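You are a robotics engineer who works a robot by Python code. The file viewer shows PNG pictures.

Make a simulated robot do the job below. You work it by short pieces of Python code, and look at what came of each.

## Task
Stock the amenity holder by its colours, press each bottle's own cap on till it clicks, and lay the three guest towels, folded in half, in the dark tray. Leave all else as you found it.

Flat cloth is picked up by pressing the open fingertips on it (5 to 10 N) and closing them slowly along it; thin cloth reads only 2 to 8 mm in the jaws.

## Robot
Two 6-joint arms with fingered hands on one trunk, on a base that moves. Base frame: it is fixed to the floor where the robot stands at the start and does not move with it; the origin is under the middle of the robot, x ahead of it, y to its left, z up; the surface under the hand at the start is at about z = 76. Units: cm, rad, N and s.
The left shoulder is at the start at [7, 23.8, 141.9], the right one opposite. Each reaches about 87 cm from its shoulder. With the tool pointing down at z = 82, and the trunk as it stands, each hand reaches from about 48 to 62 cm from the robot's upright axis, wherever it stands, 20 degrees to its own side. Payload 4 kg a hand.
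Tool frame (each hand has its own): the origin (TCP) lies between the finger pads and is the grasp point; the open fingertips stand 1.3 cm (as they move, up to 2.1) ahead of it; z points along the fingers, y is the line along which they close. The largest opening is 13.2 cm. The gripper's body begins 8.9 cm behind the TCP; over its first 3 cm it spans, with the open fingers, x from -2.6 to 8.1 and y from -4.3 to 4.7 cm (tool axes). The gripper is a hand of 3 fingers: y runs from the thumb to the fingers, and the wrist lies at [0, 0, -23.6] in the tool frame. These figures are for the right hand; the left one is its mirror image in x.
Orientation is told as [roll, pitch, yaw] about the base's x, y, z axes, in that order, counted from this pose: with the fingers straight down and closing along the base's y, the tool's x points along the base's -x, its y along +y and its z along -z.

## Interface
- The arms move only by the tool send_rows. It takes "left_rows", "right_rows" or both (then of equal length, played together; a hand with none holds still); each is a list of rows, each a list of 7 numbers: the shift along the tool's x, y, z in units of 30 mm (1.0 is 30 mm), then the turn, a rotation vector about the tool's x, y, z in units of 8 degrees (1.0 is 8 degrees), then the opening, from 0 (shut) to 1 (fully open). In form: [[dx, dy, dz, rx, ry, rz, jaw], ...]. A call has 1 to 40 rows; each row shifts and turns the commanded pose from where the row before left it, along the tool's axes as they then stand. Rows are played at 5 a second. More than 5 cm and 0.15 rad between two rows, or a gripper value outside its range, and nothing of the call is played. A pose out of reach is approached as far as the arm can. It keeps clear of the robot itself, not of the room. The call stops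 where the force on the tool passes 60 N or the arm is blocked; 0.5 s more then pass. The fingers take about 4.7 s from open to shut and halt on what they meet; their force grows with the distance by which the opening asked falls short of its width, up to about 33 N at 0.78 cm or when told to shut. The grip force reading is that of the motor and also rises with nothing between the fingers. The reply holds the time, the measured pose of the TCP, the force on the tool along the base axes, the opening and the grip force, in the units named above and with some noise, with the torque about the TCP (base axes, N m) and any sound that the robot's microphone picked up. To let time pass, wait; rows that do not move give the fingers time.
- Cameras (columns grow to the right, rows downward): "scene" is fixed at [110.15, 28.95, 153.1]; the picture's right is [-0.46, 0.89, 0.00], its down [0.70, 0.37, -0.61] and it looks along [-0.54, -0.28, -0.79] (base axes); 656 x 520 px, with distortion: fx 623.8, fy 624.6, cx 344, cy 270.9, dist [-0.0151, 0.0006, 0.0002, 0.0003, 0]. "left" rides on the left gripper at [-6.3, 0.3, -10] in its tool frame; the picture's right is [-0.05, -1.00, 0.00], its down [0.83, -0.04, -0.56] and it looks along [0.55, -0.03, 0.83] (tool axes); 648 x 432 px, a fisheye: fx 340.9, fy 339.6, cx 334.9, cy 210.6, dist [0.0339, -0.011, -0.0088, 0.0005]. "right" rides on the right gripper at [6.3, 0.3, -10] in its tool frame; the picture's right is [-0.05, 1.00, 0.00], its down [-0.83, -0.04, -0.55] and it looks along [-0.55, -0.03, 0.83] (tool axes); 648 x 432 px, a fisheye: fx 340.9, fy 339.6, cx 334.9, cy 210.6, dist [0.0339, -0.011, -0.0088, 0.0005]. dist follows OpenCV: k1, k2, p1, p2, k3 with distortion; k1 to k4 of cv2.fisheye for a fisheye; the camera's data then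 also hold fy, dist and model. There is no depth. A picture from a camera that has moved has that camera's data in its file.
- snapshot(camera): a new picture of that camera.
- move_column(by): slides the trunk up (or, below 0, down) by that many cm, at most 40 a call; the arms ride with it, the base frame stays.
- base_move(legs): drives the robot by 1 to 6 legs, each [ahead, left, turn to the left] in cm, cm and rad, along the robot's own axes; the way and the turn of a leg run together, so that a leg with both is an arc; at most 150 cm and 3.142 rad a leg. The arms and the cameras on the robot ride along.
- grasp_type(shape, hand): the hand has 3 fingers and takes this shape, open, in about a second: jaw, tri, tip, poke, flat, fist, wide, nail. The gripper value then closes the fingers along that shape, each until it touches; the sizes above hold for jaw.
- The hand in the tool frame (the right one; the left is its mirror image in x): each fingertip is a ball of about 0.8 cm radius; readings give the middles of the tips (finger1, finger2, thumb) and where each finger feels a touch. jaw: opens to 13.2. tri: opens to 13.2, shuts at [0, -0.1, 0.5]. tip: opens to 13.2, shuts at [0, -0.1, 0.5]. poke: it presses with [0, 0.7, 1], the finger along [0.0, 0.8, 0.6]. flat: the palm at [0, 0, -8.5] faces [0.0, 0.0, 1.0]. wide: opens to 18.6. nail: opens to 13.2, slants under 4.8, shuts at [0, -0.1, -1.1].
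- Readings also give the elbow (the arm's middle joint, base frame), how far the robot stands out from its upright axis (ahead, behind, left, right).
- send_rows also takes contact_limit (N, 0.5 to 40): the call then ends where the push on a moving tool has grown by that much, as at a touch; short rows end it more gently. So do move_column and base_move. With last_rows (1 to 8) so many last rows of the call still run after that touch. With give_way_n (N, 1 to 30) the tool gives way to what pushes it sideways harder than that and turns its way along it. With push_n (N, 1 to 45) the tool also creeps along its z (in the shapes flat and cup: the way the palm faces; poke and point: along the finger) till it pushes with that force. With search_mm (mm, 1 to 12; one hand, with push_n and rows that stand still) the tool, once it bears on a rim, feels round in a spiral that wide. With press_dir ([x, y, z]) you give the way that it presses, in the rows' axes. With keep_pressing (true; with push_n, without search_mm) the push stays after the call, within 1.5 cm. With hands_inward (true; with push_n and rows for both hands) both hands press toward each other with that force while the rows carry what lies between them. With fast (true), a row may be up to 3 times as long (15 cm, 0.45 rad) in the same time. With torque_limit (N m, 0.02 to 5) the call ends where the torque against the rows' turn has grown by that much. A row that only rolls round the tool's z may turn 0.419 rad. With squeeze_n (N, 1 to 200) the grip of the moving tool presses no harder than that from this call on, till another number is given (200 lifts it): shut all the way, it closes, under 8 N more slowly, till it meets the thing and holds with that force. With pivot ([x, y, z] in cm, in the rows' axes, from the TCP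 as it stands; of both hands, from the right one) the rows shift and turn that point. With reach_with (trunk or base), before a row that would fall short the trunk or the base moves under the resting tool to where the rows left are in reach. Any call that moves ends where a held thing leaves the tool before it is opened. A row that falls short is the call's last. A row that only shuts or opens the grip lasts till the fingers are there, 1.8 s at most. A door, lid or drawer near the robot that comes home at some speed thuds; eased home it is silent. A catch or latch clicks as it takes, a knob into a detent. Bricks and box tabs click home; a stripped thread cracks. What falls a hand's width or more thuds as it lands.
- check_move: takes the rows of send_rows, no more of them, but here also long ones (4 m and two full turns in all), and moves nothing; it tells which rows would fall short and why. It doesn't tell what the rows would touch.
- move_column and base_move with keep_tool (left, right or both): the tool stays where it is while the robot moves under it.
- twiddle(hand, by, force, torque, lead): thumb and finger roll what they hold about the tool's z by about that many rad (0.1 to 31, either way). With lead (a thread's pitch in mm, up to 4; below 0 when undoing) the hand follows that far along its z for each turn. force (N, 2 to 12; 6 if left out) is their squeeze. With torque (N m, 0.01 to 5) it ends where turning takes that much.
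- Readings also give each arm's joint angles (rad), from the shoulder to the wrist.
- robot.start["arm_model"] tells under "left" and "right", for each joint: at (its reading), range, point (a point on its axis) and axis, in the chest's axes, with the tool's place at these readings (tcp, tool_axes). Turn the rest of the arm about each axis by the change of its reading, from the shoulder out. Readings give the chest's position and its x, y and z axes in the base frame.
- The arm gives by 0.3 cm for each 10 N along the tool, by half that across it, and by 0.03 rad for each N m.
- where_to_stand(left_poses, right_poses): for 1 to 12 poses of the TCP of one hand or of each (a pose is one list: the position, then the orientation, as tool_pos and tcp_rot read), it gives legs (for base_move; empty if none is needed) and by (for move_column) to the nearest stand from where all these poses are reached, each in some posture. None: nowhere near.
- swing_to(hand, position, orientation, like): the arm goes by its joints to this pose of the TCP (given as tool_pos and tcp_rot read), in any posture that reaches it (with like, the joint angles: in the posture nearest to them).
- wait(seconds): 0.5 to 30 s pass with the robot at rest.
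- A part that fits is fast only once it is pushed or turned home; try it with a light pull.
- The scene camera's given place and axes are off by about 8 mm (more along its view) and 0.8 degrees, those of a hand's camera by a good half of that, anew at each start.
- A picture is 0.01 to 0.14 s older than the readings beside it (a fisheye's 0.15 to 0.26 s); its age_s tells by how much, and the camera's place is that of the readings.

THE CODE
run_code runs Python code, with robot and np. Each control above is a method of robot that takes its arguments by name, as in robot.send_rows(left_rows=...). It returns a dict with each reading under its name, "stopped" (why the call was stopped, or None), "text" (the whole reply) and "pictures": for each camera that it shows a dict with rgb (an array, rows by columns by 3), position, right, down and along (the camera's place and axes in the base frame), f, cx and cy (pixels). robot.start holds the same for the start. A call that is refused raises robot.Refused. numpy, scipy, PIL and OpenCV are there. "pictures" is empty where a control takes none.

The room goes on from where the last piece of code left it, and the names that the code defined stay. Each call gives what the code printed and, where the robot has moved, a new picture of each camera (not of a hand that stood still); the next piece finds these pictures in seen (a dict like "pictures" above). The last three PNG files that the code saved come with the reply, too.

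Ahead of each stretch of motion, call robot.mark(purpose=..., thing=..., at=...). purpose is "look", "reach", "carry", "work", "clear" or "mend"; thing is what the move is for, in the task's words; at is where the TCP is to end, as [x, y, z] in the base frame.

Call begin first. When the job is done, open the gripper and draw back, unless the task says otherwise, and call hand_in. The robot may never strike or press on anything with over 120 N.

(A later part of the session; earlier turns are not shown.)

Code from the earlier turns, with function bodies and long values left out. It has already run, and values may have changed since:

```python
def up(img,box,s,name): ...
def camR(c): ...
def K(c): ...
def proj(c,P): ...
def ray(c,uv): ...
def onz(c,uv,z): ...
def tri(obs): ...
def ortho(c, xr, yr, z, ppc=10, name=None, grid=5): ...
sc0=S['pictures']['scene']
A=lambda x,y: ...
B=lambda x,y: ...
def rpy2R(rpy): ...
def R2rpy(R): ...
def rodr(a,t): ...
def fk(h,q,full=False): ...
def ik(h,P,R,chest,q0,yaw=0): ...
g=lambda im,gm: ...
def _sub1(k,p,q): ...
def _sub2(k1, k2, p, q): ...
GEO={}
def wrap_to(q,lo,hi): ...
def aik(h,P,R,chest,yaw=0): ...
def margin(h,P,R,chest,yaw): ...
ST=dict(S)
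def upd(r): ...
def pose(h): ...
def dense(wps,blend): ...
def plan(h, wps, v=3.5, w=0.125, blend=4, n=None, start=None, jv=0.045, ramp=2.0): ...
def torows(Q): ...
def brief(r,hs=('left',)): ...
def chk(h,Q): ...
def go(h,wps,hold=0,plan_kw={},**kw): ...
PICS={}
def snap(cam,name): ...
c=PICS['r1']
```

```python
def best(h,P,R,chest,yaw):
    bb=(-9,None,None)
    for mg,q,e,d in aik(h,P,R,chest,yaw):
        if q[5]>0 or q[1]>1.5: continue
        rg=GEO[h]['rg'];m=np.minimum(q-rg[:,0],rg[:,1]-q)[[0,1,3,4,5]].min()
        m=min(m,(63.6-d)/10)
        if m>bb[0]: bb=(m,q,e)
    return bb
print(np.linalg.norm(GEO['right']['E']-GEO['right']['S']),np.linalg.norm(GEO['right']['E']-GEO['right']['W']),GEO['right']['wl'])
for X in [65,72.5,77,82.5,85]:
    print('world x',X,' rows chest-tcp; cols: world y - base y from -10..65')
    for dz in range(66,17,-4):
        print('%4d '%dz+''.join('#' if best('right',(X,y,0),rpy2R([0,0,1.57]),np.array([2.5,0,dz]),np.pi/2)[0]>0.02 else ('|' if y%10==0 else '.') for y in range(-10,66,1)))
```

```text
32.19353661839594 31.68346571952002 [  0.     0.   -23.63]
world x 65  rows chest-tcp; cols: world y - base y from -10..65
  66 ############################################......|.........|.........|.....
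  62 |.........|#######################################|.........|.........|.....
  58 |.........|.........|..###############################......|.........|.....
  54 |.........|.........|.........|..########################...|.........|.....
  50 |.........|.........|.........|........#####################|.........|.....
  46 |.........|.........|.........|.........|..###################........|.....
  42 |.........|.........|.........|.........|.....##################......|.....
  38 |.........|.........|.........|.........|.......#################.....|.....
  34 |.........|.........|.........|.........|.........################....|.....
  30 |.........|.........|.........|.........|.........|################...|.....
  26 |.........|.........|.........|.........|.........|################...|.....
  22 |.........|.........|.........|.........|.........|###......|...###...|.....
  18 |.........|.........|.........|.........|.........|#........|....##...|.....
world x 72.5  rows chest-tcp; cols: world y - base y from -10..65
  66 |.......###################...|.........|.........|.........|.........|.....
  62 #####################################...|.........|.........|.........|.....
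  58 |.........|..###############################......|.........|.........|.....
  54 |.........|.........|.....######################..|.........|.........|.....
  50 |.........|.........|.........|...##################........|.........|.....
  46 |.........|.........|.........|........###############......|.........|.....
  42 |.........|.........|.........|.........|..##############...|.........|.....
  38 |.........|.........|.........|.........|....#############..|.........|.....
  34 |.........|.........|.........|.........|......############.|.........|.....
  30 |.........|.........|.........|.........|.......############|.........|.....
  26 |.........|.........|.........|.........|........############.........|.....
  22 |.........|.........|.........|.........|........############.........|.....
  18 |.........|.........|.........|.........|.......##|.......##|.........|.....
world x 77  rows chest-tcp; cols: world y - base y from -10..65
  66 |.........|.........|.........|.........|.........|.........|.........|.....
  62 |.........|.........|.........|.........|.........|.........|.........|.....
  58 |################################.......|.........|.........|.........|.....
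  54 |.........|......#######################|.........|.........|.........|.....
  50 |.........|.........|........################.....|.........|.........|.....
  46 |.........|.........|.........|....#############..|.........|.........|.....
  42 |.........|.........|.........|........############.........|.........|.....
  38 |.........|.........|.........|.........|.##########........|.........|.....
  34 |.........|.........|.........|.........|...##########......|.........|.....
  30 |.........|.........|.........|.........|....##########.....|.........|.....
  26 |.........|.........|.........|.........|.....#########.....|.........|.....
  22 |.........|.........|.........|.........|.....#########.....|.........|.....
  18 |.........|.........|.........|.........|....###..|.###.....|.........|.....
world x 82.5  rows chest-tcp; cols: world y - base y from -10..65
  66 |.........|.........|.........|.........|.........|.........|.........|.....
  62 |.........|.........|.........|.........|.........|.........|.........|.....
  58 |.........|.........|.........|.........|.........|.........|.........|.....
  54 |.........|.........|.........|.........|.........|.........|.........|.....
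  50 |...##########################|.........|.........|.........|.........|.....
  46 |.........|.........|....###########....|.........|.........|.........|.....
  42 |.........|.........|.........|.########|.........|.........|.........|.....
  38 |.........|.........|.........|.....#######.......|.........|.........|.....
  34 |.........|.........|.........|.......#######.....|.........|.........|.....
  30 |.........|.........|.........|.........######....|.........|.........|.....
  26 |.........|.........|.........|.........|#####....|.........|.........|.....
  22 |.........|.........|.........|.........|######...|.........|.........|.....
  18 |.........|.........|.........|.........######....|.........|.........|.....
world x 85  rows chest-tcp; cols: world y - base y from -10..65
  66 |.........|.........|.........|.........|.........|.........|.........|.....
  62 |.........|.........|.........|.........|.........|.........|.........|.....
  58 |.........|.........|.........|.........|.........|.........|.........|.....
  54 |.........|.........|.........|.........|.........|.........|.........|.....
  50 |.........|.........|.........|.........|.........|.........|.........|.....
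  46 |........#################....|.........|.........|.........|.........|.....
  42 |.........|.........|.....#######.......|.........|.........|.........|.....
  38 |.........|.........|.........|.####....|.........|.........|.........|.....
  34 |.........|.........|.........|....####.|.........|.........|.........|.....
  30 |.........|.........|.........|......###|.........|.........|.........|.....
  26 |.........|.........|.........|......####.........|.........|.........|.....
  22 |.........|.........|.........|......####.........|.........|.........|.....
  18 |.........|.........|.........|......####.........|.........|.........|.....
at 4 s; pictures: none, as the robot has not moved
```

```python
def vrot(k,t,v):
    t=t[...,None];return v*np.cos(t)+np.cross(k,v)*np.sin(t)+k*(v@k)[...,None]*(1-np.cos(t))
def vmargin(h,Wl,zl,full=False):
    # Wl wrist in chest frame, zl tool z in chest frame
    G=GEO[h];ax=G['ax'];v=Wl-G['S'];d=np.linalg.norm(v,axis=-1)
    k=ax[3];p=G['W']-G['E'];q=G['S']-G['E'];pp=p-k*(k@p);qq=q-k*(k@q)
    c=(pp@pp+qq@qq-(d*d-(k@(p-q))**2))/(2*np.linalg.norm(pp)*np.linalg.norm(qq))
    t0=np.arctan2(k@np.cross(pp,qq),pp@qq);t3=t0-np.arccos(np.clip(c,-1,1));t3=(t3+np.pi)%(2*np.pi)-np.pi
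    q3=t3+G['at'][3]
    w=G['E']+vrot(k,t3,np.broadcast_to(p,v.shape))-G['S']
    k1,k2=ax[0],ax[1];cc=k1@k2;a=(cc*(w@k2)-v@k1)/(cc*cc-1);b=(cc*(v@k1)-w@k2)/(cc*cc-1);cr=np.cross(k1,k2)
    g2=((w*w).sum(-1)-a*a-b*b-2*a*b*cc)/(cr@cr)
    def s1(k,p,q):
        pp=p-k*(p@k)[...,None];qq=q-k*(q@k)[...,None];return np.arctan2(np.cross(pp,qq)@k,(pp*qq).sum(-1))
    sg=np.sign(cr@(G['E']-G['S']))
    z=a[...,None]*k1+b[...,None]*k2+sg*np.sqrt(np.maximum(g2,0))[...,None]*cr
    t1=s1(k1,z,v);t2=s1(k2,w,z);q1=t1+G['at'][0];q2=t2+G['at'][1]
    fa=ax[4]*np.sign(ax[4]@p)
    f=vrot(k1,t1,vrot(k2,t2,vrot(k,t3,np.broadcast_to(fa,v.shape))))
    wp=np.arccos(np.clip((f*zl).sum(-1),-1,1))
    E=G['S']+vrot(k1,t1,vrot(k2,t2,np.broadcast_to(G['E']-G['S'],v.shape)))
    rmin=-0.03-0.3*np.clip((q1-0.3)/0.6,0,1)
    m=np.minimum.reduce([(63.6-d)/10,2.0-wp,q1+1.15,q2-rmin,(1.5-q2),2.5-q3])
    m=np.where(g2<0,np.minimum(m,g2/2000-0.07),m)
    return (m,q1,q2,q3,wp,E,d) if full else m
print(vmargin('right',np.array([[21.98-.14,-33.06+.09,92.98+23.63-141.89]]),np.array([[0,0,-1.]]),True))
print(vmargin('left',np.array([[41.31-.33,24.88,95.51+23.63-141.89]]),np.array([[0,0,-1.]]),True))
def basex(psi):
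    a=abs(psi);return 24.5-max(21.5*np.cos(a)+22.3*np.sin(a),12*np.cos(a)+10*np.sin(a)+12)
ITEMS={'wb':((72.3,-8,81),(65,26,81.5),7,6),'ob':((82.3,-5.3,81),(65,31,81.5),9,6),'pb':((77,2.4,81),(65,16.5,81.5),7,6),'gb':((76.6,25,81),(65,21.3,81.5),6,6),
 'gc':((84.8,-14.4,77),(65,21.3,84),6,4),'pc':((83.8,3.2,77),(65,16.5,84),6,4),'wc':((77,-6.3,77),(65,26,84),6,4),'oc':((72.6,8.8,77),(65,31,84),6,4)}
BYS=np.arange(-45,6,2.5);CZS=np.arange(100,150,2.);
def mgrid(h,psi,P,hov,zdirs):
    Rc=rodr(np.array([0,0,1.]),psi);out=None
    for dz in (0,hov):
        W=np.array(P)+[0,0,dz]-23.63*zdirs
        C=np.stack(np.broadcast_arrays(basex(psi),BYS[:,None],CZS[None,:]),-1)
        Wl=(W[None,None]-C[:,:,None])@Rc;m=vmargin(h,Wl,np.broadcast_to(zdirs@Rc,Wl.shape))
        out=m if out is None else np.minimum(out,m)
    return out
az=np.radians(np.arange(0,360,15))
for h,sg in (('right',1),('left',-1)):
  for ps in [0,30,45,60,75,90]:
    for th in [10,20,30]:
        psi=sg*np.radians(ps);t=np.radians(th);zd=np.stack([np.sin(t)*np.cos(az),np.sin(t)*np.sin(az),-np.cos(t)+0*az],1)
        s=''
        for k,(a,b,h1,h2) in ITEMS.items():
            ma=mgrid(h,psi,a,h1,zd).max(-1);mb=mgrid(h,psi,b,h2,zd).max(-1);m=np.minimum(ma,mb);i,j=np.unravel_index(m.argmax(),m.shape)
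            s+=' %s %5.2f(%3d,%3d)'%(k,m.max(),BYS[i],CZS[j])
        print(h[0],ps,th,s)
```

```text
(array([0.18]), array([-0.73]), array([0.8]), array([2.32]), array([1.44]), array([[ -5.9 , -46.78, -18.69]]), array([30.91]))
(array([0.04]), array([0.03]), array([0.05]), array([1.93]), array([1.96]), array([[ 10.63,  25.28, -31.84]]), array([41.22]))
r 0 10  wb -0.56(  5,108) ob -0.88(  5,108) pb -0.54(  5,108) gb -1.45(  5,108) gc -1.02(  5,104) pc -1.21(  5,104) wc -0.56(  5,110) oc -0.87(  5,110)
r 0 20  wb -0.31(  5,114) ob -0.49(  5,108) pb -0.14(  5,106) gb -1.05(  5,106) gc -0.62(  5,102) pc -0.81(  5,102) wc -0.31(  5,116) oc -0.47(  5,108)
r 0 30  wb -0.22(  5,116) ob -0.34(  5,104) pb -0.07(  5,116) gb -0.68(  5,104) gc -0.25(  5,100) pc -0.44(  5,100) wc -0.22(  5,118) oc -0.33(  5,106)
r 30 10  wb  0.15(  5,116) ob -0.28(  5,108) pb  0.07(  5,114) gb -0.66(  5,108) gc -0.48(  2,104) pc -0.55(  5,104) wc  0.19(  5,110) oc -0.05(  5,110)
r 30 20  wb  0.30(  5,116) ob  0.12(  5,108) pb  0.27(  5,120) gb -0.26(  5,106) gc -0.08(  2,102) pc -0.15(  5,102) wc  0.31(  5,118) oc  0.20(  5,116)
r 30 30  wb  0.32(  5,114) ob  0.28(  5,116) pb  0.40(  5,124) gb  0.11(  5,104) gc  0.24( -5,100) pc  0.13(  5,108) wc  0.35(  5,116) oc  0.28(  5,118)
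r 45 10  wb  0.35(  5,126) ob  0.02(  5,108) pb  0.18(  2,122) gb -0.18(  5,108) gc -0.21( -2,104) pc -0.21(  5,106) wc  0.26( -2,116) oc  0.30(  5,122)
r 45 20  wb  0.45(  5,128) ob  0.32( -2,110) pb  0.44(  5,126) gb  0.13(  5,114) gc  0.14(-10,102) pc  0.08(  5,112) wc  0.44( -2,122) oc  0.45(  5,124)
r 45 30  wb  0.50(  5,126) ob  0.49(  2,120) pb  0.64(  5,124) gb  0.40(  5,116) gc  0.37(-15,106) pc  0.38(  5,112) wc  0.53(  5,126) oc  0.51(  5,122)
r 60 10  wb  0.37( -2,130) ob  0.24( -7,114) pb  0.42(  0,126) gb  0.25(  5,116) gc  0.07(-15,106) pc  0.17(  5,108) wc  0.34( -7,124) oc  0.41(  2,130)
r 60 20  wb  0.45( -2,134) ob  0.41( -7,120) pb  0.54( -5,128) gb  0.47(  5,122) gc  0.31(-22,108) pc  0.37( -2,112) wc  0.49(-10,126) oc  0.58(  0,130)
r 60 30  wb  0.51( -5,134) ob  0.50(-10,122) pb  0.67(-10,128) gb  0.58(  2,124) gc  0.48(-22,114) pc  0.49( -7,114) wc  0.59( -7,126) oc  0.67(  5,132)
r 75 10  wb  0.23( -5,142) ob  0.21(-17,116) pb  0.41(-20,126) gb  0.35( -2,124) gc  0.21(-27,112) pc  0.24(-12,114) wc  0.31(-17,128) oc  0.44( -7,130)
r 75 20  wb  0.33(-17,130) ob  0.30(-20,120) pb  0.52(-27,124) gb  0.44( -5,126) gc  0.33(-30,112) pc  0.39(-20,112) wc  0.44(-22,124) oc  0.57(-12,130)
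r 75 30  wb  0.46(-15,136) ob  0.35(-22,122) pb  0.60(-30,124) gb  0.55( -2,132) gc  0.40(-35,114) pc  0.48(-25,110) wc  0.53(-22,128) oc  0.62(-12,130)
r 90 10  wb  0.16(-15,144) ob  0.04(-30,112) pb  0.34(-37,122) gb  0.31(-15,126) gc  0.07(-35,128) pc  0.20(-30,112) wc  0.23(-20,138) oc  0.36(-12,140)
r 90 20  wb  0.27(-15,144) ob  0.12(-30,120) pb  0.41(-40,122) gb  0.39(-10,134) gc  0.18(-42,114) pc  0.29(-37,112) wc  0.33(-22,140) oc  0.47(-22,132)
r 90 30  wb  0.36(-15,146) ob  0.21(-35,118) pb  0.49(-40,126) gb  0.48(-22,126) gc  0.27(-42,122) pc  0.41(-40,106) wc  0.43(-25,140) oc  0.55(-22,134)
l 0 10  wb  0.20(-27,110) ob -0.76(-30,108) pb -0.22(-22,108) gb -0.18(  2,108) gc -1.00(-37,104) pc -0.90(-20,104) wc -0.22(-30,104) oc  0.15(-22,106)
l 0 20  wb  0.36(-30,118) ob -0.36(-30,108) pb  0.13(-25,110) gb  0.10( -5,114) gc -0.60(-37,102) pc -0.50(-20,102) wc  0.18(-30,102) oc  0.36(-27,112)
l 0 30  wb  0.44(-35,118) ob  0.01(-30,106) pb  0.40(-30,112) gb  0.33( -5,118) gc -0.23(-37,100) pc -0.13(-20,100) wc  0.44(-37,106) oc  0.55(-30,114)
l 30 10  wb  0.33(-15,124) ob -0.24(-22,108) pb  0.23(-15,114) gb  0.20( -2,112) gc -0.48(-32,104) pc -0.38(-15,104) wc  0.22(-27,110) oc  0.35( -2,120)
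l 30 20  wb  0.47(-12,128) ob  0.16(-22,108) pb  0.41( -7,120) gb  0.47(  5,120) gc -0.08(-32,102) pc  0.02(-15,102) wc  0.33(-25,120) oc  0.45(  2,124)
l 30 30  wb  0.51(-17,132) ob  0.32(-22,116) pb  0.55(  2,118) gb  0.58(  5,124) gc  0.21(-37,106) pc  0.26( -2,104) wc  0.39(-17,124) oc  0.52( -7,130)
l 45 10  wb  0.25( -2,128) ob -0.01(-15,108) pb  0.26( -2,122) gb  0.27(  5,122) gc -0.22(-27,104) pc -0.12( -7,104) wc  0.07(-12,124) oc  0.27(  5,128)
l 45 20  wb  0.38( -5,134) ob  0.12( -5,118) pb  0.39(  2,126) gb  0.36(  5,128) gc  0.05(-25,108) pc  0.10(  5,106) wc  0.24( -7,126) oc  0.39(  2,132)
l 45 30  wb  0.48( -5,136) ob  0.22( -2,124) pb  0.48(  2,130) gb  0.46(  5,132) gc  0.14(-17,118) pc  0.23(  5,116) wc  0.32(-10,130) oc  0.45(  2,134)
l 60 10  wb  0.15( -5,140) ob -0.09(-12,100) pb  0.06(  5,134) gb -0.06(  5,136) gc -0.09(-32,106) pc -0.16(-25,102) wc -0.03(-10,132) oc  0.09(  2,136)
l 60 20  wb  0.25( -2,142) ob -0.02( -2,132) pb  0.34(  5,134) gb  0.21(  5,134) gc -0.08(-20,102) pc -0.08(-15,126) wc  0.11(  5,132) oc  0.23(  5,138)
l 60 30  wb  0.37(  0,142) ob  0.13(  5,132) pb  0.44(  5,136) gb  0.28(  5,132) gc  0.06( -2,124) pc  0.18(  5,126) wc  0.27(  2,134) oc  0.33(  5,140)
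l 75 10  wb  0.06(  2,146) ob -0.08(-10,102) pb -0.01( -2,142) gb -0.24(  5,142) gc -0.07(-22,102) pc -0.09(-22,100) wc -0.08( -5,138) oc -0.00(  5,142)
l 75 20  wb  0.17(  5,146) ob -0.06(  0,140) pb  0.23(  5,142) gb  0.05(  5,140) gc -0.04(-12,100) pc -0.12(-20,102) wc  0.06(  5,140) oc  0.09(  2,144)
l 75 30  wb  0.22(  5,148) ob  0.01(  2,138) pb  0.30(  2,144) gb  0.10(  5,142) gc -0.00( -2,134) pc  0.11(  5,134) wc  0.19(  5,140) oc  0.13(  5,146)
l 90 10  wb -0.05(  5,148) ob -0.15(  5,142) pb -0.06(  0,146) gb -0.13(  0,100) gc -0.12(  0,100) pc -0.09(-10,100) wc -0.07(  2,144) oc -0.06(  2,146)
l 90 20  wb -0.01(  5,148) ob -0.08(  5,144) pb  0.07(  5,148) gb -0.07(  5,144) gc -0.02(  2,100) pc -0.13( -5,138) wc -0.02(  2,146) oc -0.01(  2,148)
l 90 30  wb  0.05(  5,148) ob -0.04(  2,146) pb  0.13(  5,148) gb -0.01(  5,146) gc -0.06(  2,140) pc -0.00(  5,140) wc  0.02(  0,146) oc  0.04(  2,148)
at 4 s; pictures: none, as the robot has not moved
```

```python
BYS=np.arange(-45,4,2.);CZS=np.arange(104,150,2.)
def zdir_box(yawb,a,b):
    # box normal n (closing axis), long axis l ; lean a along l, b along n
    n=np.array([np.cos(yawb),np.sin(yawb),0]);l=np.array([-np.sin(yawb),np.cos(yawb),0])
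    v=np.tan(a)*l+np.tan(b)*n+[0,0,-1];return v/np.linalg.norm(v)
BOX={'teal':((84.6,25.5,80),np.radians(38),(65,11.8,80.5)),'blk':((84,16,80),np.radians(11),(65,-0.5,80.5)),'red':((76,14.5,80),np.radians(10),(65,5.7,80.5))}
for ps in [62,68,75,82]:
  psi=np.radians(ps);print('heading',ps,'base x',basex(psi))
  for k,(p,yb,q) in BOX.items():
    for b in [0,6,12]:
      out=[]
      for a in [-30,-20,-10,0,10,20,30]:
        ma=mgrid('right',psi,p,5,zdir_box(yb,np.radians(a),np.radians(b))[None])[...,0]
        mb=mgrid('right',psi,q,5,zdir_box(0,np.radians(a),np.radians(b))[None])[...,0]
        m1=np.minimum(ma,mb);mt=np.minimum(ma.max(1),mb.max(1));mbs=np.minimum(ma.max(0),mb.max(0))
        out.append('%3d: %5.2f/%5.2f/%5.2f'%(a,m1.max(),mt.max(),mbs.max()))
      print('  ',k,b,' | '.join(out))
```

```text
heading 62 base x -5.283369920650724
   teal 0 -30: -0.57/-0.57/-0.57 | -20: -0.62/-0.62/-0.62 | -10: -0.69/-0.69/-0.69 |   0: -0.78/-0.78/-0.78 |  10: -0.90/-0.90/-0.90 |  20: -1.03/-1.03/-1.03 |  30: -1.18/-1.18/-1.18
   teal 6 -30: -0.42/-0.36/-0.36 | -20: -0.39/-0.39/-0.39 | -10: -0.45/-0.45/-0.45 |   0: -0.54/-0.54/-0.54 |  10: -0.67/-0.67/-0.67 |  20: -0.82/-0.82/-0.82 |  30: -0.98/-0.98/-0.98
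   teal 12 -30: -0.30/-0.15/-0.15 | -20: -0.24/-0.16/-0.16 | -10: -0.22/-0.22/-0.22 |   0: -0.31/-0.31/-0.31 |  10: -0.44/-0.44/-0.44 |  20: -0.60/-0.60/-0.60 |  30: -0.78/-0.78/-0.78
   blk 0 -30: -0.61/-0.61/-0.61 | -20: -0.52/-0.52/-0.52 | -10: -0.46/-0.46/-0.46 |   0: -0.41/-0.41/-0.41 |  10: -0.44/-0.39/-0.39 |  20: -0.48/-0.39/-0.39 |  30: -0.51/-0.42/-0.42
   blk 6 -30: -0.40/-0.40/-0.40 | -20: -0.30/-0.30/-0.30 | -10: -0.28/-0.22/-0.22 |   0: -0.33/-0.16/-0.16 |  10: -0.36/-0.15/-0.15 |  20: -0.39/-0.16/-0.16 |  30: -0.43/-0.21/-0.21
   blk 12 -30: -0.19/-0.19/-0.19 | -20: -0.21/-0.07/-0.07 | -10: -0.21/ 0.02/ 0.02 |   0: -0.25/ 0.08/ 0.08 |  10: -0.27/ 0.09/ 0.09 |  20: -0.29/ 0.07/ 0.07 |  30: -0.34/ 0.00/ 0.00
   red 0 -30: -0.17/ 0.06/-0.05 | -20:  0.03/ 0.11/ 0.03 | -10:  0.10/ 0.17/ 0.16 |   0:  0.11/ 0.23/ 0.23 |  10:  0.06/ 0.28/ 0.28 |  20: -0.01/ 0.32/ 0.32 |  30: -0.08/ 0.34/ 0.34
   red 6 -30: -0.08/ 0.11/-0.00 | -20:  0.15/ 0.20/ 0.15 | -10:  0.22/ 0.28/ 0.28 |   0:  0.20/ 0.36/ 0.35 |  10:  0.20/ 0.44/ 0.41 |  20:  0.14/ 0.44/ 0.44 |  30:  0.09/ 0.43/ 0.43
   red 12 -30:  0.02/ 0.20/ 0.08 | -20:  0.23/ 0.29/ 0.23 | -10:  0.28/ 0.39/ 0.35 |   0:  0.32/ 0.51/ 0.44 |  10:  0.29/ 0.53/ 0.49 |  20:  0.27/ 0.53/ 0.50 |  30:  0.24/ 0.53/ 0.53
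heading 68 base x -4.230241715281469
   teal 0 -30: -0.37/-0.31/-0.31 | -20: -0.36/-0.36/-0.36 | -10: -0.44/-0.44/-0.44 |   0: -0.55/-0.55/-0.55 |  10: -0.68/-0.68/-0.68 |  20: -0.82/-0.82/-0.82 |  30: -0.98/-0.98/-0.98
   teal 6 -30: -0.24/-0.10/-0.10 | -20: -0.14/-0.14/-0.14 | -10: -0.21/-0.21/-0.21 |   0: -0.31/-0.31/-0.31 |  10: -0.45/-0.45/-0.45 |  20: -0.61/-0.61/-0.61 |  30: -0.78/-0.78/-0.78
   teal 12 -30: -0.13/ 0.11/-0.02 | -20: -0.03/ 0.09/ 0.04 | -10: -0.15/ 0.02/ 0.02 |   0: -0.23/-0.08/-0.08 |  10: -0.34/-0.22/-0.22 |  20: -0.44/-0.39/-0.39 |  30: -0.59/-0.59/-0.59
   blk 0 -30: -0.37/-0.37/-0.37 | -20: -0.37/-0.29/-0.29 | -10: -0.39/-0.24/-0.24 |   0: -0.43/-0.20/-0.20 |  10: -0.44/-0.19/-0.19 |  20: -0.47/-0.21/-0.21 |  30: -0.50/-0.25/-0.25
   blk 6 -30: -0.27/-0.16/-0.16 | -20: -0.30/-0.06/-0.06 | -10: -0.31/ 0.01/ 0.01 |   0: -0.35/ 0.05/ 0.05 |  10: -0.36/ 0.05/ 0.05 |  20: -0.40/ 0.02/ 0.02 |  30: -0.43/-0.04/-0.04
   blk 12 -30: -0.22/ 0.05/-0.02 | -20: -0.23/ 0.17/ 0.09 | -10: -0.22/ 0.23/ 0.13 |   0: -0.27/ 0.27/ 0.20 |  10: -0.28/ 0.29/ 0.27 |  20: -0.31/ 0.25/ 0.25 |  30: -0.35/ 0.17/ 0.17
   red 0 -30:  0.09/ 0.09/ 0.09 | -20:  0.08/ 0.17/ 0.17 | -10:  0.09/ 0.26/ 0.26 |   0:  0.06/ 0.36/ 0.32 |  10:  0.02/ 0.36/ 0.36 |  20: -0.02/ 0.36/ 0.36 |  30: -0.09/ 0.36/ 0.36
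   red 6 -30:  0.15/ 0.17/ 0.15 | -20:  0.18/ 0.27/ 0.24 | -10:  0.18/ 0.38/ 0.35 |   0:  0.20/ 0.43/ 0.41 |  10:  0.19/ 0.44/ 0.43 |  20:  0.11/ 0.43/ 0.43 |  30:  0.02/ 0.45/ 0.45
   red 12 -30:  0.21/ 0.25/ 0.21 | -20:  0.27/ 0.36/ 0.35 | -10:  0.27/ 0.48/ 0.41 |   0:  0.26/ 0.51/ 0.47 |  10:  0.28/ 0.51/ 0.50 |  20:  0.23/ 0.52/ 0.51 |  30:  0.18/ 0.52/ 0.51
heading 75 base x -2.60475539595042
   teal 0 -30: -0.14/-0.01/-0.10 | -20: -0.24/-0.07/-0.07 | -10: -0.32/-0.16/-0.16 |   0: -0.42/-0.28/-0.28 |  10: -0.50/-0.42/-0.42 |  20: -0.58/-0.58/-0.58 |  30: -0.74/-0.74/-0.74
   teal 6 -30: -0.08/ 0.20/ 0.00 | -20: -0.15/ 0.16/ 0.03 | -10: -0.25/ 0.07/ 0.03 |   0: -0.34/-0.04/-0.04 |  10: -0.43/-0.19/-0.19 |  20: -0.52/-0.36/-0.36 |  30: -0.59/-0.55/-0.55
   teal 12 -30:  0.02/ 0.30/ 0.05 | -20: -0.10/ 0.32/ 0.13 | -10: -0.16/ 0.29/ 0.17 |   0: -0.26/ 0.19/ 0.17 |  10: -0.34/ 0.03/ 0.03 |  20: -0.42/-0.15/-0.15 |  30: -0.52/-0.36/-0.36
   blk 0 -30: -0.36/-0.09/-0.09 | -20: -0.39/-0.02/-0.03 | -10: -0.40/ 0.02/ 0.02 |   0: -0.44/ 0.04/ 0.03 |  10: -0.46/ 0.03/ 0.03 |  20: -0.48/-0.01/-0.01 |  30: -0.50/-0.06/-0.06
   blk 6 -30: -0.31/ 0.11/-0.03 | -20: -0.31/ 0.16/ 0.06 | -10: -0.34/ 0.23/ 0.13 |   0: -0.36/ 0.23/ 0.20 |  10: -0.39/ 0.20/ 0.20 |  20: -0.40/ 0.15/ 0.15 |  30: -0.43/ 0.11/ 0.11
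   blk 12 -30: -0.23/ 0.19/ 0.06 | -20: -0.26/ 0.29/ 0.17 | -10: -0.27/ 0.32/ 0.23 |   0: -0.28/ 0.30/ 0.26 |  10: -0.31/ 0.29/ 0.26 |  20: -0.34/ 0.25/ 0.25 |  30: -0.37/ 0.21/ 0.21
   red 0 -30:  0.06/ 0.16/ 0.16 | -20:  0.04/ 0.29/ 0.23 | -10:  0.06/ 0.34/ 0.32 |   0:  0.03/ 0.35/ 0.32 |  10: -0.03/ 0.37/ 0.34 |  20: -0.10/ 0.36/ 0.36 |  30: -0.12/ 0.34/ 0.34
   red 6 -30:  0.12/ 0.24/ 0.22 | -20:  0.16/ 0.41/ 0.32 | -10:  0.13/ 0.41/ 0.37 |   0:  0.13/ 0.43/ 0.39 |  10:  0.08/ 0.42/ 0.42 |  20:  0.01/ 0.42/ 0.41 |  30: -0.07/ 0.41/ 0.41
   red 12 -30:  0.20/ 0.33/ 0.29 | -20:  0.21/ 0.44/ 0.40 | -10:  0.23/ 0.46/ 0.42 |   0:  0.23/ 0.49/ 0.45 |  10:  0.20/ 0.50/ 0.47 |  20:  0.18/ 0.49/ 0.46 |  30:  0.10/ 0.50/ 0.48
heading 82 base x -0.5751996035784259
   teal 0 -30: -0.19/ 0.20/ 0.04 | -20: -0.26/ 0.18/ 0.03 | -10: -0.35/ 0.12/ 0.09 |   0: -0.43/-0.01/-0.01 |  10: -0.50/-0.16/-0.16 |  20: -0.57/-0.34/-0.34 |  30: -0.62/-0.51/-0.51
   teal 6 -30: -0.13/ 0.31/ 0.09 | -20: -0.20/ 0.29/ 0.13 | -10: -0.27/ 0.25/ 0.18 |   0: -0.35/ 0.17/ 0.17 |  10: -0.42/ 0.06/ 0.06 |  20: -0.51/-0.13/-0.13 |  30: -0.56/-0.33/-0.33
   teal 12 -30: -0.07/ 0.38/ 0.16 | -20: -0.13/ 0.34/ 0.26 | -10: -0.20/ 0.32/ 0.25 |   0: -0.27/ 0.26/ 0.20 |  10: -0.34/ 0.17/ 0.17 |  20: -0.43/ 0.05/ 0.05 |  30: -0.49/-0.14/-0.14
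   blk 0 -30: -0.39/ 0.09/-0.05 | -20: -0.40/ 0.16/ 0.05 | -10: -0.40/ 0.15/ 0.13 |   0: -0.41/ 0.15/ 0.11 |  10: -0.44/ 0.12/ 0.12 |  20: -0.46/ 0.08/ 0.08 |  30: -0.47/ 0.04/ 0.04
   blk 6 -30: -0.32/ 0.22/ 0.09 | -20: -0.33/ 0.23/ 0.15 | -10: -0.34/ 0.23/ 0.17 |   0: -0.35/ 0.21/ 0.19 |  10: -0.38/ 0.20/ 0.20 |  20: -0.40/ 0.17/ 0.17 |  30: -0.42/ 0.13/ 0.08
   blk 12 -30: -0.27/ 0.28/ 0.13 | -20: -0.25/ 0.28/ 0.23 | -10: -0.26/ 0.30/ 0.22 |   0: -0.29/ 0.29/ 0.25 |  10: -0.31/ 0.27/ 0.25 |  20: -0.33/ 0.23/ 0.23 |  30: -0.35/ 0.21/ 0.14
   red 0 -30: -0.04/ 0.31/ 0.23 | -20: -0.04/ 0.33/ 0.30 | -10: -0.05/ 0.32/ 0.32 |   0: -0.10/ 0.33/ 0.32 |  10: -0.12/ 0.33/ 0.33 |  20: -0.13/ 0.33/ 0.33 |  30: -0.17/ 0.32/ 0.32
   red 6 -30:  0.08/ 0.35/ 0.30 | -20:  0.10/ 0.38/ 0.34 | -10:  0.08/ 0.37/ 0.37 |   0:  0.03/ 0.38/ 0.37 |  10: -0.03/ 0.39/ 0.37 |  20: -0.07/ 0.39/ 0.38 |  30: -0.11/ 0.38/ 0.38
   red 12 -30:  0.17/ 0.40/ 0.35 | -20:  0.17/ 0.42/ 0.40 | -10:  0.17/ 0.44/ 0.40 |   0:  0.17/ 0.44/ 0.42 |  10:  0.14/ 0.46/ 0.43 |  20:  0.06/ 0.45/ 0.43 |  30:  0.01/ 0.42/ 0.42
at 4 s; pictures: none, as the robot has not moved
```

```python
print('side table legs',onz(sc0,[(330,105),(355,76)],0))
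BYS=np.arange(-46,3,3.);CZS=np.arange(106,150,3.);PSS=np.radians([66,72,78,84,90])
def reg(P,hov,zd): return np.stack([mgrid('right',ps,P,hov,zd) for ps in PSS])  # ps,by,cz,dir
def zds(th,azs):
    t=np.radians(th);a=np.radians(np.array(azs,float));return np.stack([np.sin(t)*np.cos(a),np.sin(t)*np.sin(a),-np.cos(t)+0*a],1)
AZP=list(range(0,360,15));AZQ=[45,60,75,90,105,120,-45,-60,-75,-90,-105,-120]
OPT={}
for k,(a,b,h1,h2) in ITEMS.items():
    OPT[k]=[]
    for th in [0,6,12]:
        ma=reg(a,h1,zds(th,AZP));mb=reg(b,h2,zds(th,AZQ))
        OPT[k].append((th,th*(0.07 if k[1]=='c' else 0.05),ma.max(-1)>0.10,mb.max(-1)>0.17,ma,mb))
for k,(p,yb,q) in BOX.items():
    OPT[k]=[]
    for a in [-25,-15,0,15,25]:
        for b in [0,4]:
            ma=reg(p,5,zdir_box(yb,np.radians(a),np.radians(b))[None]);mb=reg(q,5,zdir_box(0,np.radians(a),np.radians(b))[None])
            OPT[k].append(((a,b),abs(a)*0.012+b*0.15,ma[...,0]>0.10,mb[...,0]>0.17,ma,mb))
pg,bg=np.meshgrid(PSS,BYS,indexing='ij');pg=pg.ravel();bg=bg.ravel()
Cb=np.abs(bg[:,None]-bg[None])/40+np.abs(pg[:,None]-pg[None])*1.5;Cb=np.where(Cb>0,Cb+1,0)
Cz=np.abs(CZS[:,None]-CZS[None])/40;Cz=np.where(Cz>0,Cz+0.6,0)
def trans(V):
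    T1=V[:,None,:]+Cb[:,:,None];i1=T1.argmin(0);V1=T1.min(0)
    T2=V1[:,:,None]+Cz[None];i2=T2.argmin(1);V2=T2.min(1)
    return V2,(np.take_along_axis(i1,i2,1),i2)
def solve(names,V0,prec=[]):
    nb,nz=V0.shape;D={0:(V0,None)};n=len(names);hist={}
    for mask in range(1<<n):
        if mask not in D: continue
        V=D[mask][0];Va,ba=trans(V)
        for i,k in enumerate(names):
            if mask>>i&1 or any(b==k and not mask>>names.index(a)&1 for a,b in prec): continue
            for oi,o in enumerate(OPT[k]):
                Vp=np.where(o[2].reshape(nb,nz),Va+o[1],1e6);Vq,bq=trans(Vp);Vq=np.where(o[3].reshape(nb,nz),Vq,1e6)
                m2=mask|1<<i
                if m2 not in D: D[m2]=(np.full((nb,nz),1e7),np.zeros((nb,nz,6),int))
                bt=Vq<D[m2][0];D[m2][0][bt]=Vq[bt]
                rec=np.stack([np.full((nb,nz),i),np.full((nb,nz),oi),bq[0],bq[1],ba[0][bq[0],bq[1]],ba[1][bq[0],bq[1]]],-1);D[m2][1][bt]=rec[bt]
    return D
def back(D,names,s):
    mask=(1<<len(names))-1;out=[]
    while mask:
        i,oi,pb_,pz,qb,qz=D[mask][1][s];o=OPT[names[i]][oi];nb=len(pg)
        ma=o[4].reshape(nb,len(CZS),-1)[pb_,pz];mb=o[5].reshape(nb,len(CZS),-1)[s]
        f=lambda b,z:'(%d,%d,%d)'%(round(np.degrees(pg[b])),bg[b],CZS[z])
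        out.append('%s lean %s pick %s m%.2f az%s  place %s m%.2f az%s'%(names[i],o[0],f(pb_,pz),ma.max(),AZP[ma.argmax()],f(*s),mb.max(),AZQ[mb.argmax()]))
        s=(qb,qz);mask^=1<<i
    return out[::-1],s
n1=['teal','blk','red','wb','ob','pb','gb'];n2=['gc','pc','wc','oc']
V0=np.zeros((len(pg),len(CZS)))+np.abs(CZS-142)[None]/40
D1=solve(n1,V0,[('teal','pb')]);D2=solve(n2,D1[127][0])
s=np.unravel_index(D2[15][0].argmin(),V0.shape);print(D2[15][0].min())
o2,s=back(D2,n2,s);o1,s=back(D1,n1,s);print('\n'.join(o1+o2))
```

```text
side table legs [[-64.88 -68.56   0.  ]
 [-86.28 -68.47   0.  ]]
12.410398163397447
teal lean (-25, 0) pick (90,-1,121) m0.11 az0  place (90,-1,139) m0.26 az45
gb lean 12 pick (90,-1,139) m0.29 az0  place (90,-1,139) m0.20 az-120
blk lean (-25, 4) pick (90,-1,124) m0.12 az0  place (72,-10,124) m0.18 az45
pb lean 0 pick (72,-10,124) m0.25 az0  place (72,-10,124) m0.23 az45
ob lean 6 pick (72,-10,118) m0.13 az285  place (72,-10,118) m0.18 az75
red lean (0, 0) pick (72,-10,118) m0.16 az0  place (72,-19,118) m0.21 az45
wb lean 12 pick (72,-19,118) m0.17 az225  place (72,-19,118) m0.30 az60
gc lean 12 pick (72,-19,118) m0.14 az345  place (72,-19,118) m0.23 az75
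wc lean 6 pick (72,-19,118) m0.32 az285  place (72,-19,118) m0.17 az45
oc lean 6 pick (72,-19,118) m0.34 az60  place (84,-16,118) m0.19 az75
pc lean 6 pick (84,-16,118) m0.11 az315  place (84,-16,118) m0.20 az-105
at 4 s; pictures: none, as the robot has not moved
```

```python
def Vm(t):
    if abs(t)<1e-6: return np.eye(2)
    return np.array([[np.sin(t),-(1-np.cos(t))],[1-np.cos(t),np.sin(t)]])/t
def R2(t): return np.array([[np.cos(t),-np.sin(t)],[np.sin(t),np.cos(t)]])
def legs_to(goals,cur=None):
    cur=np.array(ST['robot x, y, heading'] if cur is None else cur,float);legs=[];mx=-99;my=-99
    for gl in goals:
        gl=np.array(gl,float);t=gl[2]-cur[2];u=np.linalg.solve(Vm(t),R2(-cur[2])@(gl[:2]-cur[:2]))
        legs.append([float(u[0]),float(u[1]),float(t)])
        for s in np.linspace(0,1,30):
            p=cur[:2]+R2(cur[2])@Vm(t*s)@u*s;C=p+np.array([[24,22],[24,-22],[-24,22],[-24,-22]])@R2(cur[2]+t*s).T
            mx=max(mx,C[:,0].max());my=max(my,C[:,1].max())
        cur=gl
    print('legs',np.round(legs,2).tolist(),'box max x %.1f max y %.1f'%(mx,my));return legs
robot.mark(purpose="reach",thing="dental kit (stand side-on to the table)",at=[35,20,93])
lg=legs_to([(-8,-6,0.3),(-7,-6,1.25)])
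r=upd(robot.base_move(legs=lg));brief(r,('right','left'))
```

```text
legs [[-8.64, -4.5, 0.3], [0.74, -0.73, 0.95]] box max x 25.0 max y 26.4
right pos [31.44, 4.44, 93.01] rot [0.002, 0.002, 1.244] F [0.1, 0.4, -0.1] T [-0.07, 0.01, 0.01] w 13.2 gf 0.1
left pos [-17.16, 41.34, 95.55] rot [0.0, 0.0, 1.244] F [-0.3, -0.3, 0.0] T [0.04, -0.07, 0.0] w 13.2 gf 0.1
  t 7.5 stopped: None | base [-7.15, -5.38, 1.244] chest [-6.76, -5.63, 141.89] |
at 7 s; pictures: scene, right, left
```

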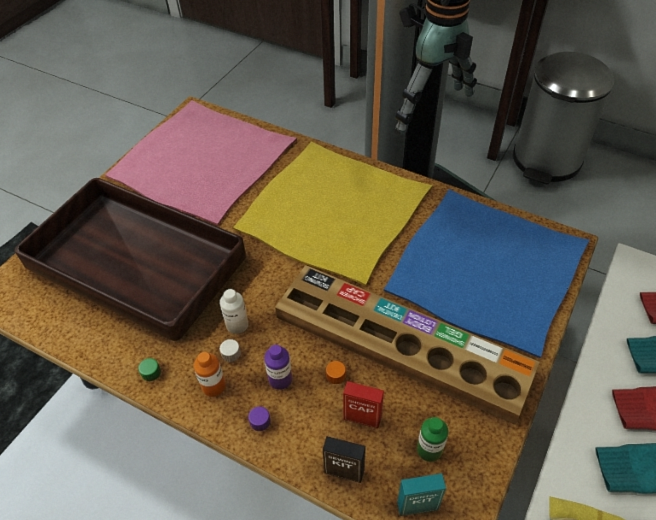

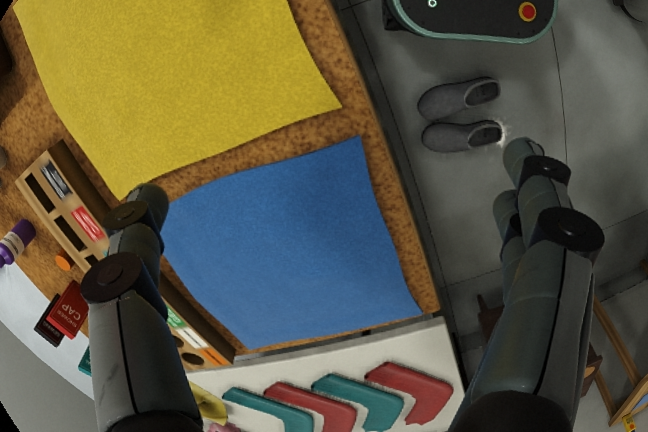

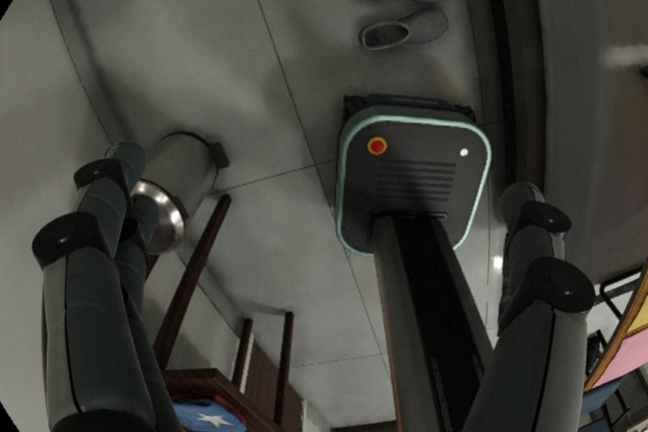

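```python
cr=snap('right','r2');cl=snap('left','l2')
cr['stand']=1;cl['stand']=1
up(g(cl['rgb'],0.4),(300,0,648,300),4,'a.png')
ortho(dict(cl,rgb=g(cl['rgb'],0.4)),(-40,50),(-40,65),0,10,'b.png');
ortho(dict(cr,rgb=g(cr['rgb'],0.45)),(-40,50),(-10,75),0,10,'c.png');
print(cl['position'],cr['position'])
```

```text
[-15.45  47.36 105.72] [ 29.08  -1.46 103.04]
at 7 s; pictures: a.png, b.png, c.png
```

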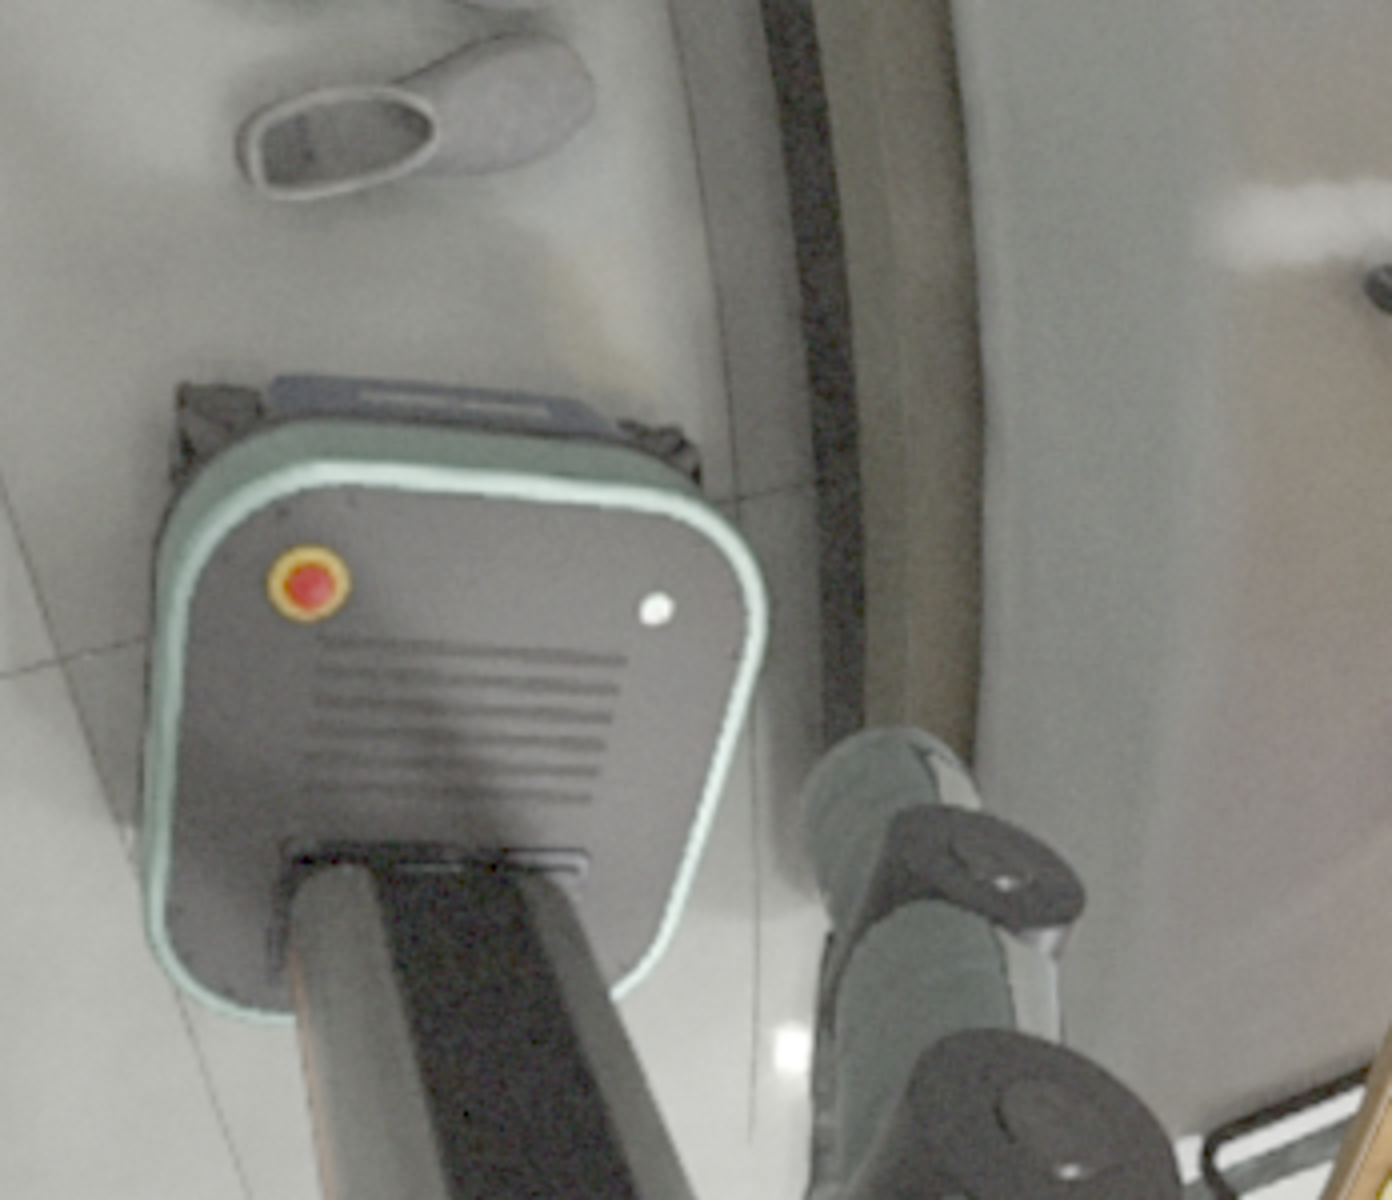

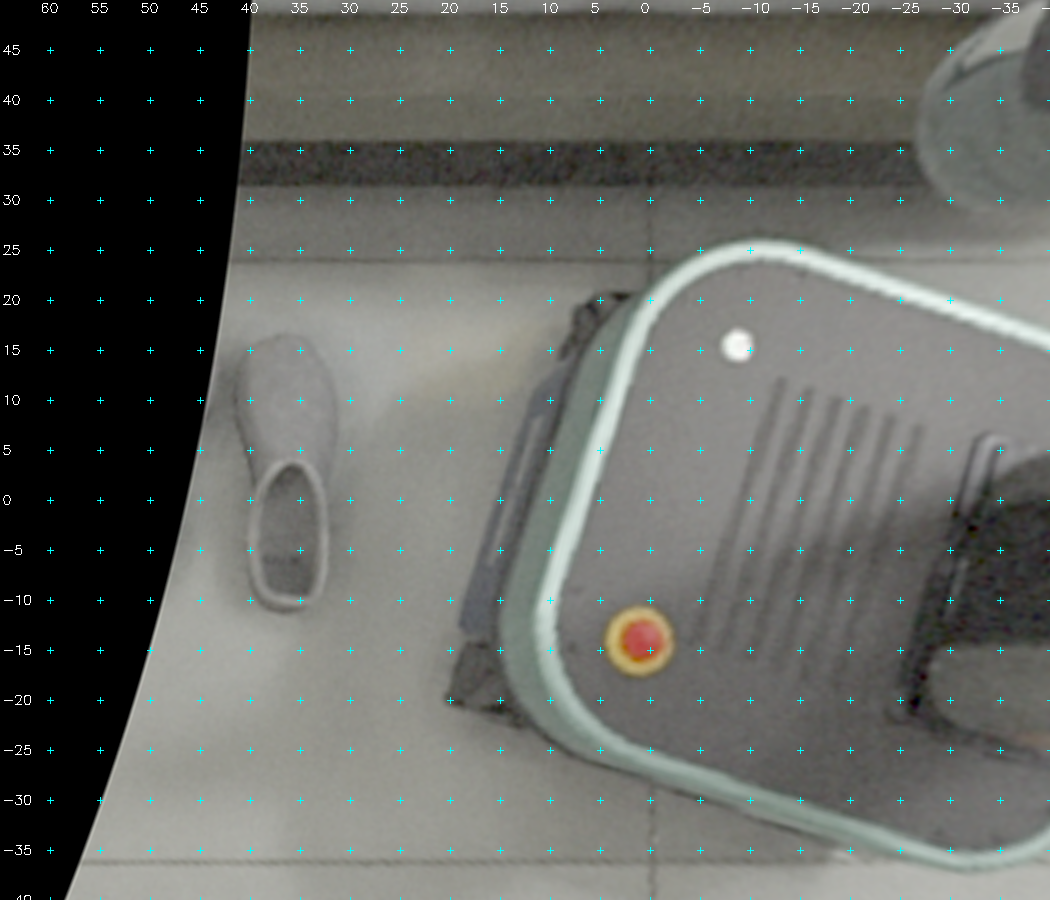

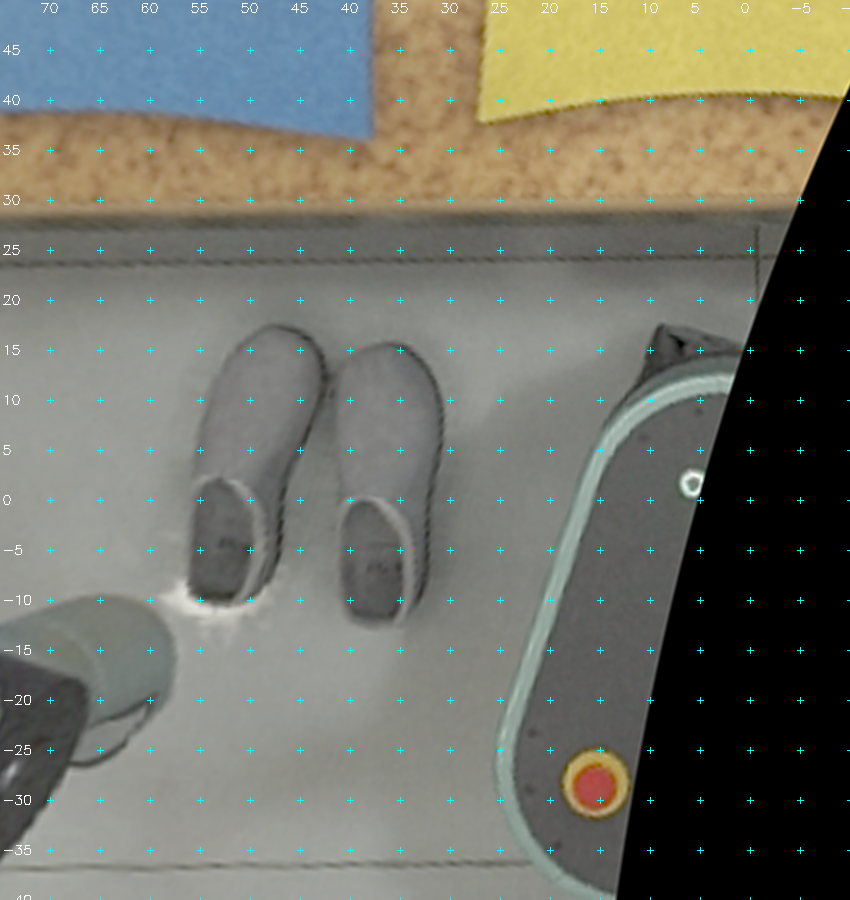

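```python
lg=legs_to([(3.0,0,np.pi/2)])
r=upd(robot.base_move(legs=lg));brief(r,('right','left'))
def stand(): 
    return np.array(ST['chest position'],float),ST['robot x, y, heading'][2]
def pmargin(h,Q,chest=None,yaw=None,show=True):
    c0,y0=stand();chest=c0 if chest is None else np.array(chest,float);yaw=y0 if yaw is None else yaw
    Q=np.atleast_2d(np.array(Q,float));Rc=rodr(np.array([0,0,1.]),yaw);Z=np.array([rpy2R(q[3:6])[:,2] for q in Q])
    m,q1,q2,q3,wp,E,d=vmargin(h,(Q[:,:3]-23.63*Z-chest)@Rc,Z@Rc,True)
    if show:
        j7=[]
        for q in Q:
            s=[o for o in aik(h,q[:3],rpy2R(q[3:6]),chest,yaw) if o[1][5]<0 and o[1][1]<1.57]
            j7.append(s[0][1][6] if s else np.nan)
        print(' m',m.round(2),'\n roll',q2.round(2),'\n pitch',q1.round(2),'\n d',d.round(0),'\n wp',wp.round(2),'\n j7',np.round(j7,1),'\n elbow z min',(E[:,2]+chest[2]).min().round(1))
    return m
c0,y0=stand()
for cz in [118,121,124,127]:
  for pit in [0.26,0.35,0.44]:
    print(cz,pit,pmargin('right',[[84.6,25.5,z,0,pit,2.23] for z in (80,85,90)],[c0[0],c0[1],cz],show=False))
for cz in [133,136,139,142]:
  for pit in [0.26,0.35,0.44]:
    print(cz,pit,pmargin('right',[[65,11.8,z,0,pit,1.57] for z in (80.5,85,90)],[c0[0],c0[1],cz],show=False))
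```

```text
legs [[6.99, -9.18, 0.33]] box max x 25.0 max y 24.4
right pos [36.34, 21.85, 92.96] rot [0.002, 0.003, 1.574] F [0.0, 0.4, -0.3] T [-0.08, 0.0, 0.0] w 13.2 gf 0.1
left pos [-21.6, 41.05, 95.51] rot [0.002, 0.002, 1.574] F [0.0, -0.1, 0.0] T [0.0, 0.0, -0.01] w 13.2 gf 0.0
  t 9.4 stopped: None | base [3.2, -0.38, 1.57] chest [3.45, 0.01, 141.89] | 
118 0.26 [ 0.18 -0.09 -0.16]
118 0.35 [ 0.23  0.01 -0.13]
118 0.44 [ 0.28  0.12 -0.1 ]
121 0.26 [ 0.22  0.1  -0.12]
121 0.35 [ 0.25  0.16 -0.1 ]
121 0.44 [0.26 0.22 0.02]
124 0.26 [ 0.13  0.22 -0.07]
124 0.35 [0.15 0.26 0.07]
124 0.44 [0.16 0.31 0.16]
127 0.26 [0.02 0.19 0.15]
127 0.35 [0.04 0.22 0.2 ]
127 0.44 [0.04 0.23 0.25]
133 0.26 [-0.16 -0.29 -0.39]
133 0.35 [-0.11 -0.25 -0.36]
133 0.44 [ 0.1  -0.2  -0.32]
136 0.26 [ 0.08 -0.21 -0.34]
136 0.35 [ 0.24 -0.16 -0.3 ]
136 0.44 [ 0.35 -0.1  -0.25]
139 0.26 [ 0.36 -0.11 -0.26]
139 0.35 [ 0.43  0.07 -0.22]
139 0.44 [ 0.5   0.25 -0.17]
142 0.26 [ 0.51  0.25 -0.18]
142 0.35 [ 0.56  0.35 -0.13]
142 0.44 [ 0.61  0.43 -0.01]
at 9 s; pictures: scene, right, left
```

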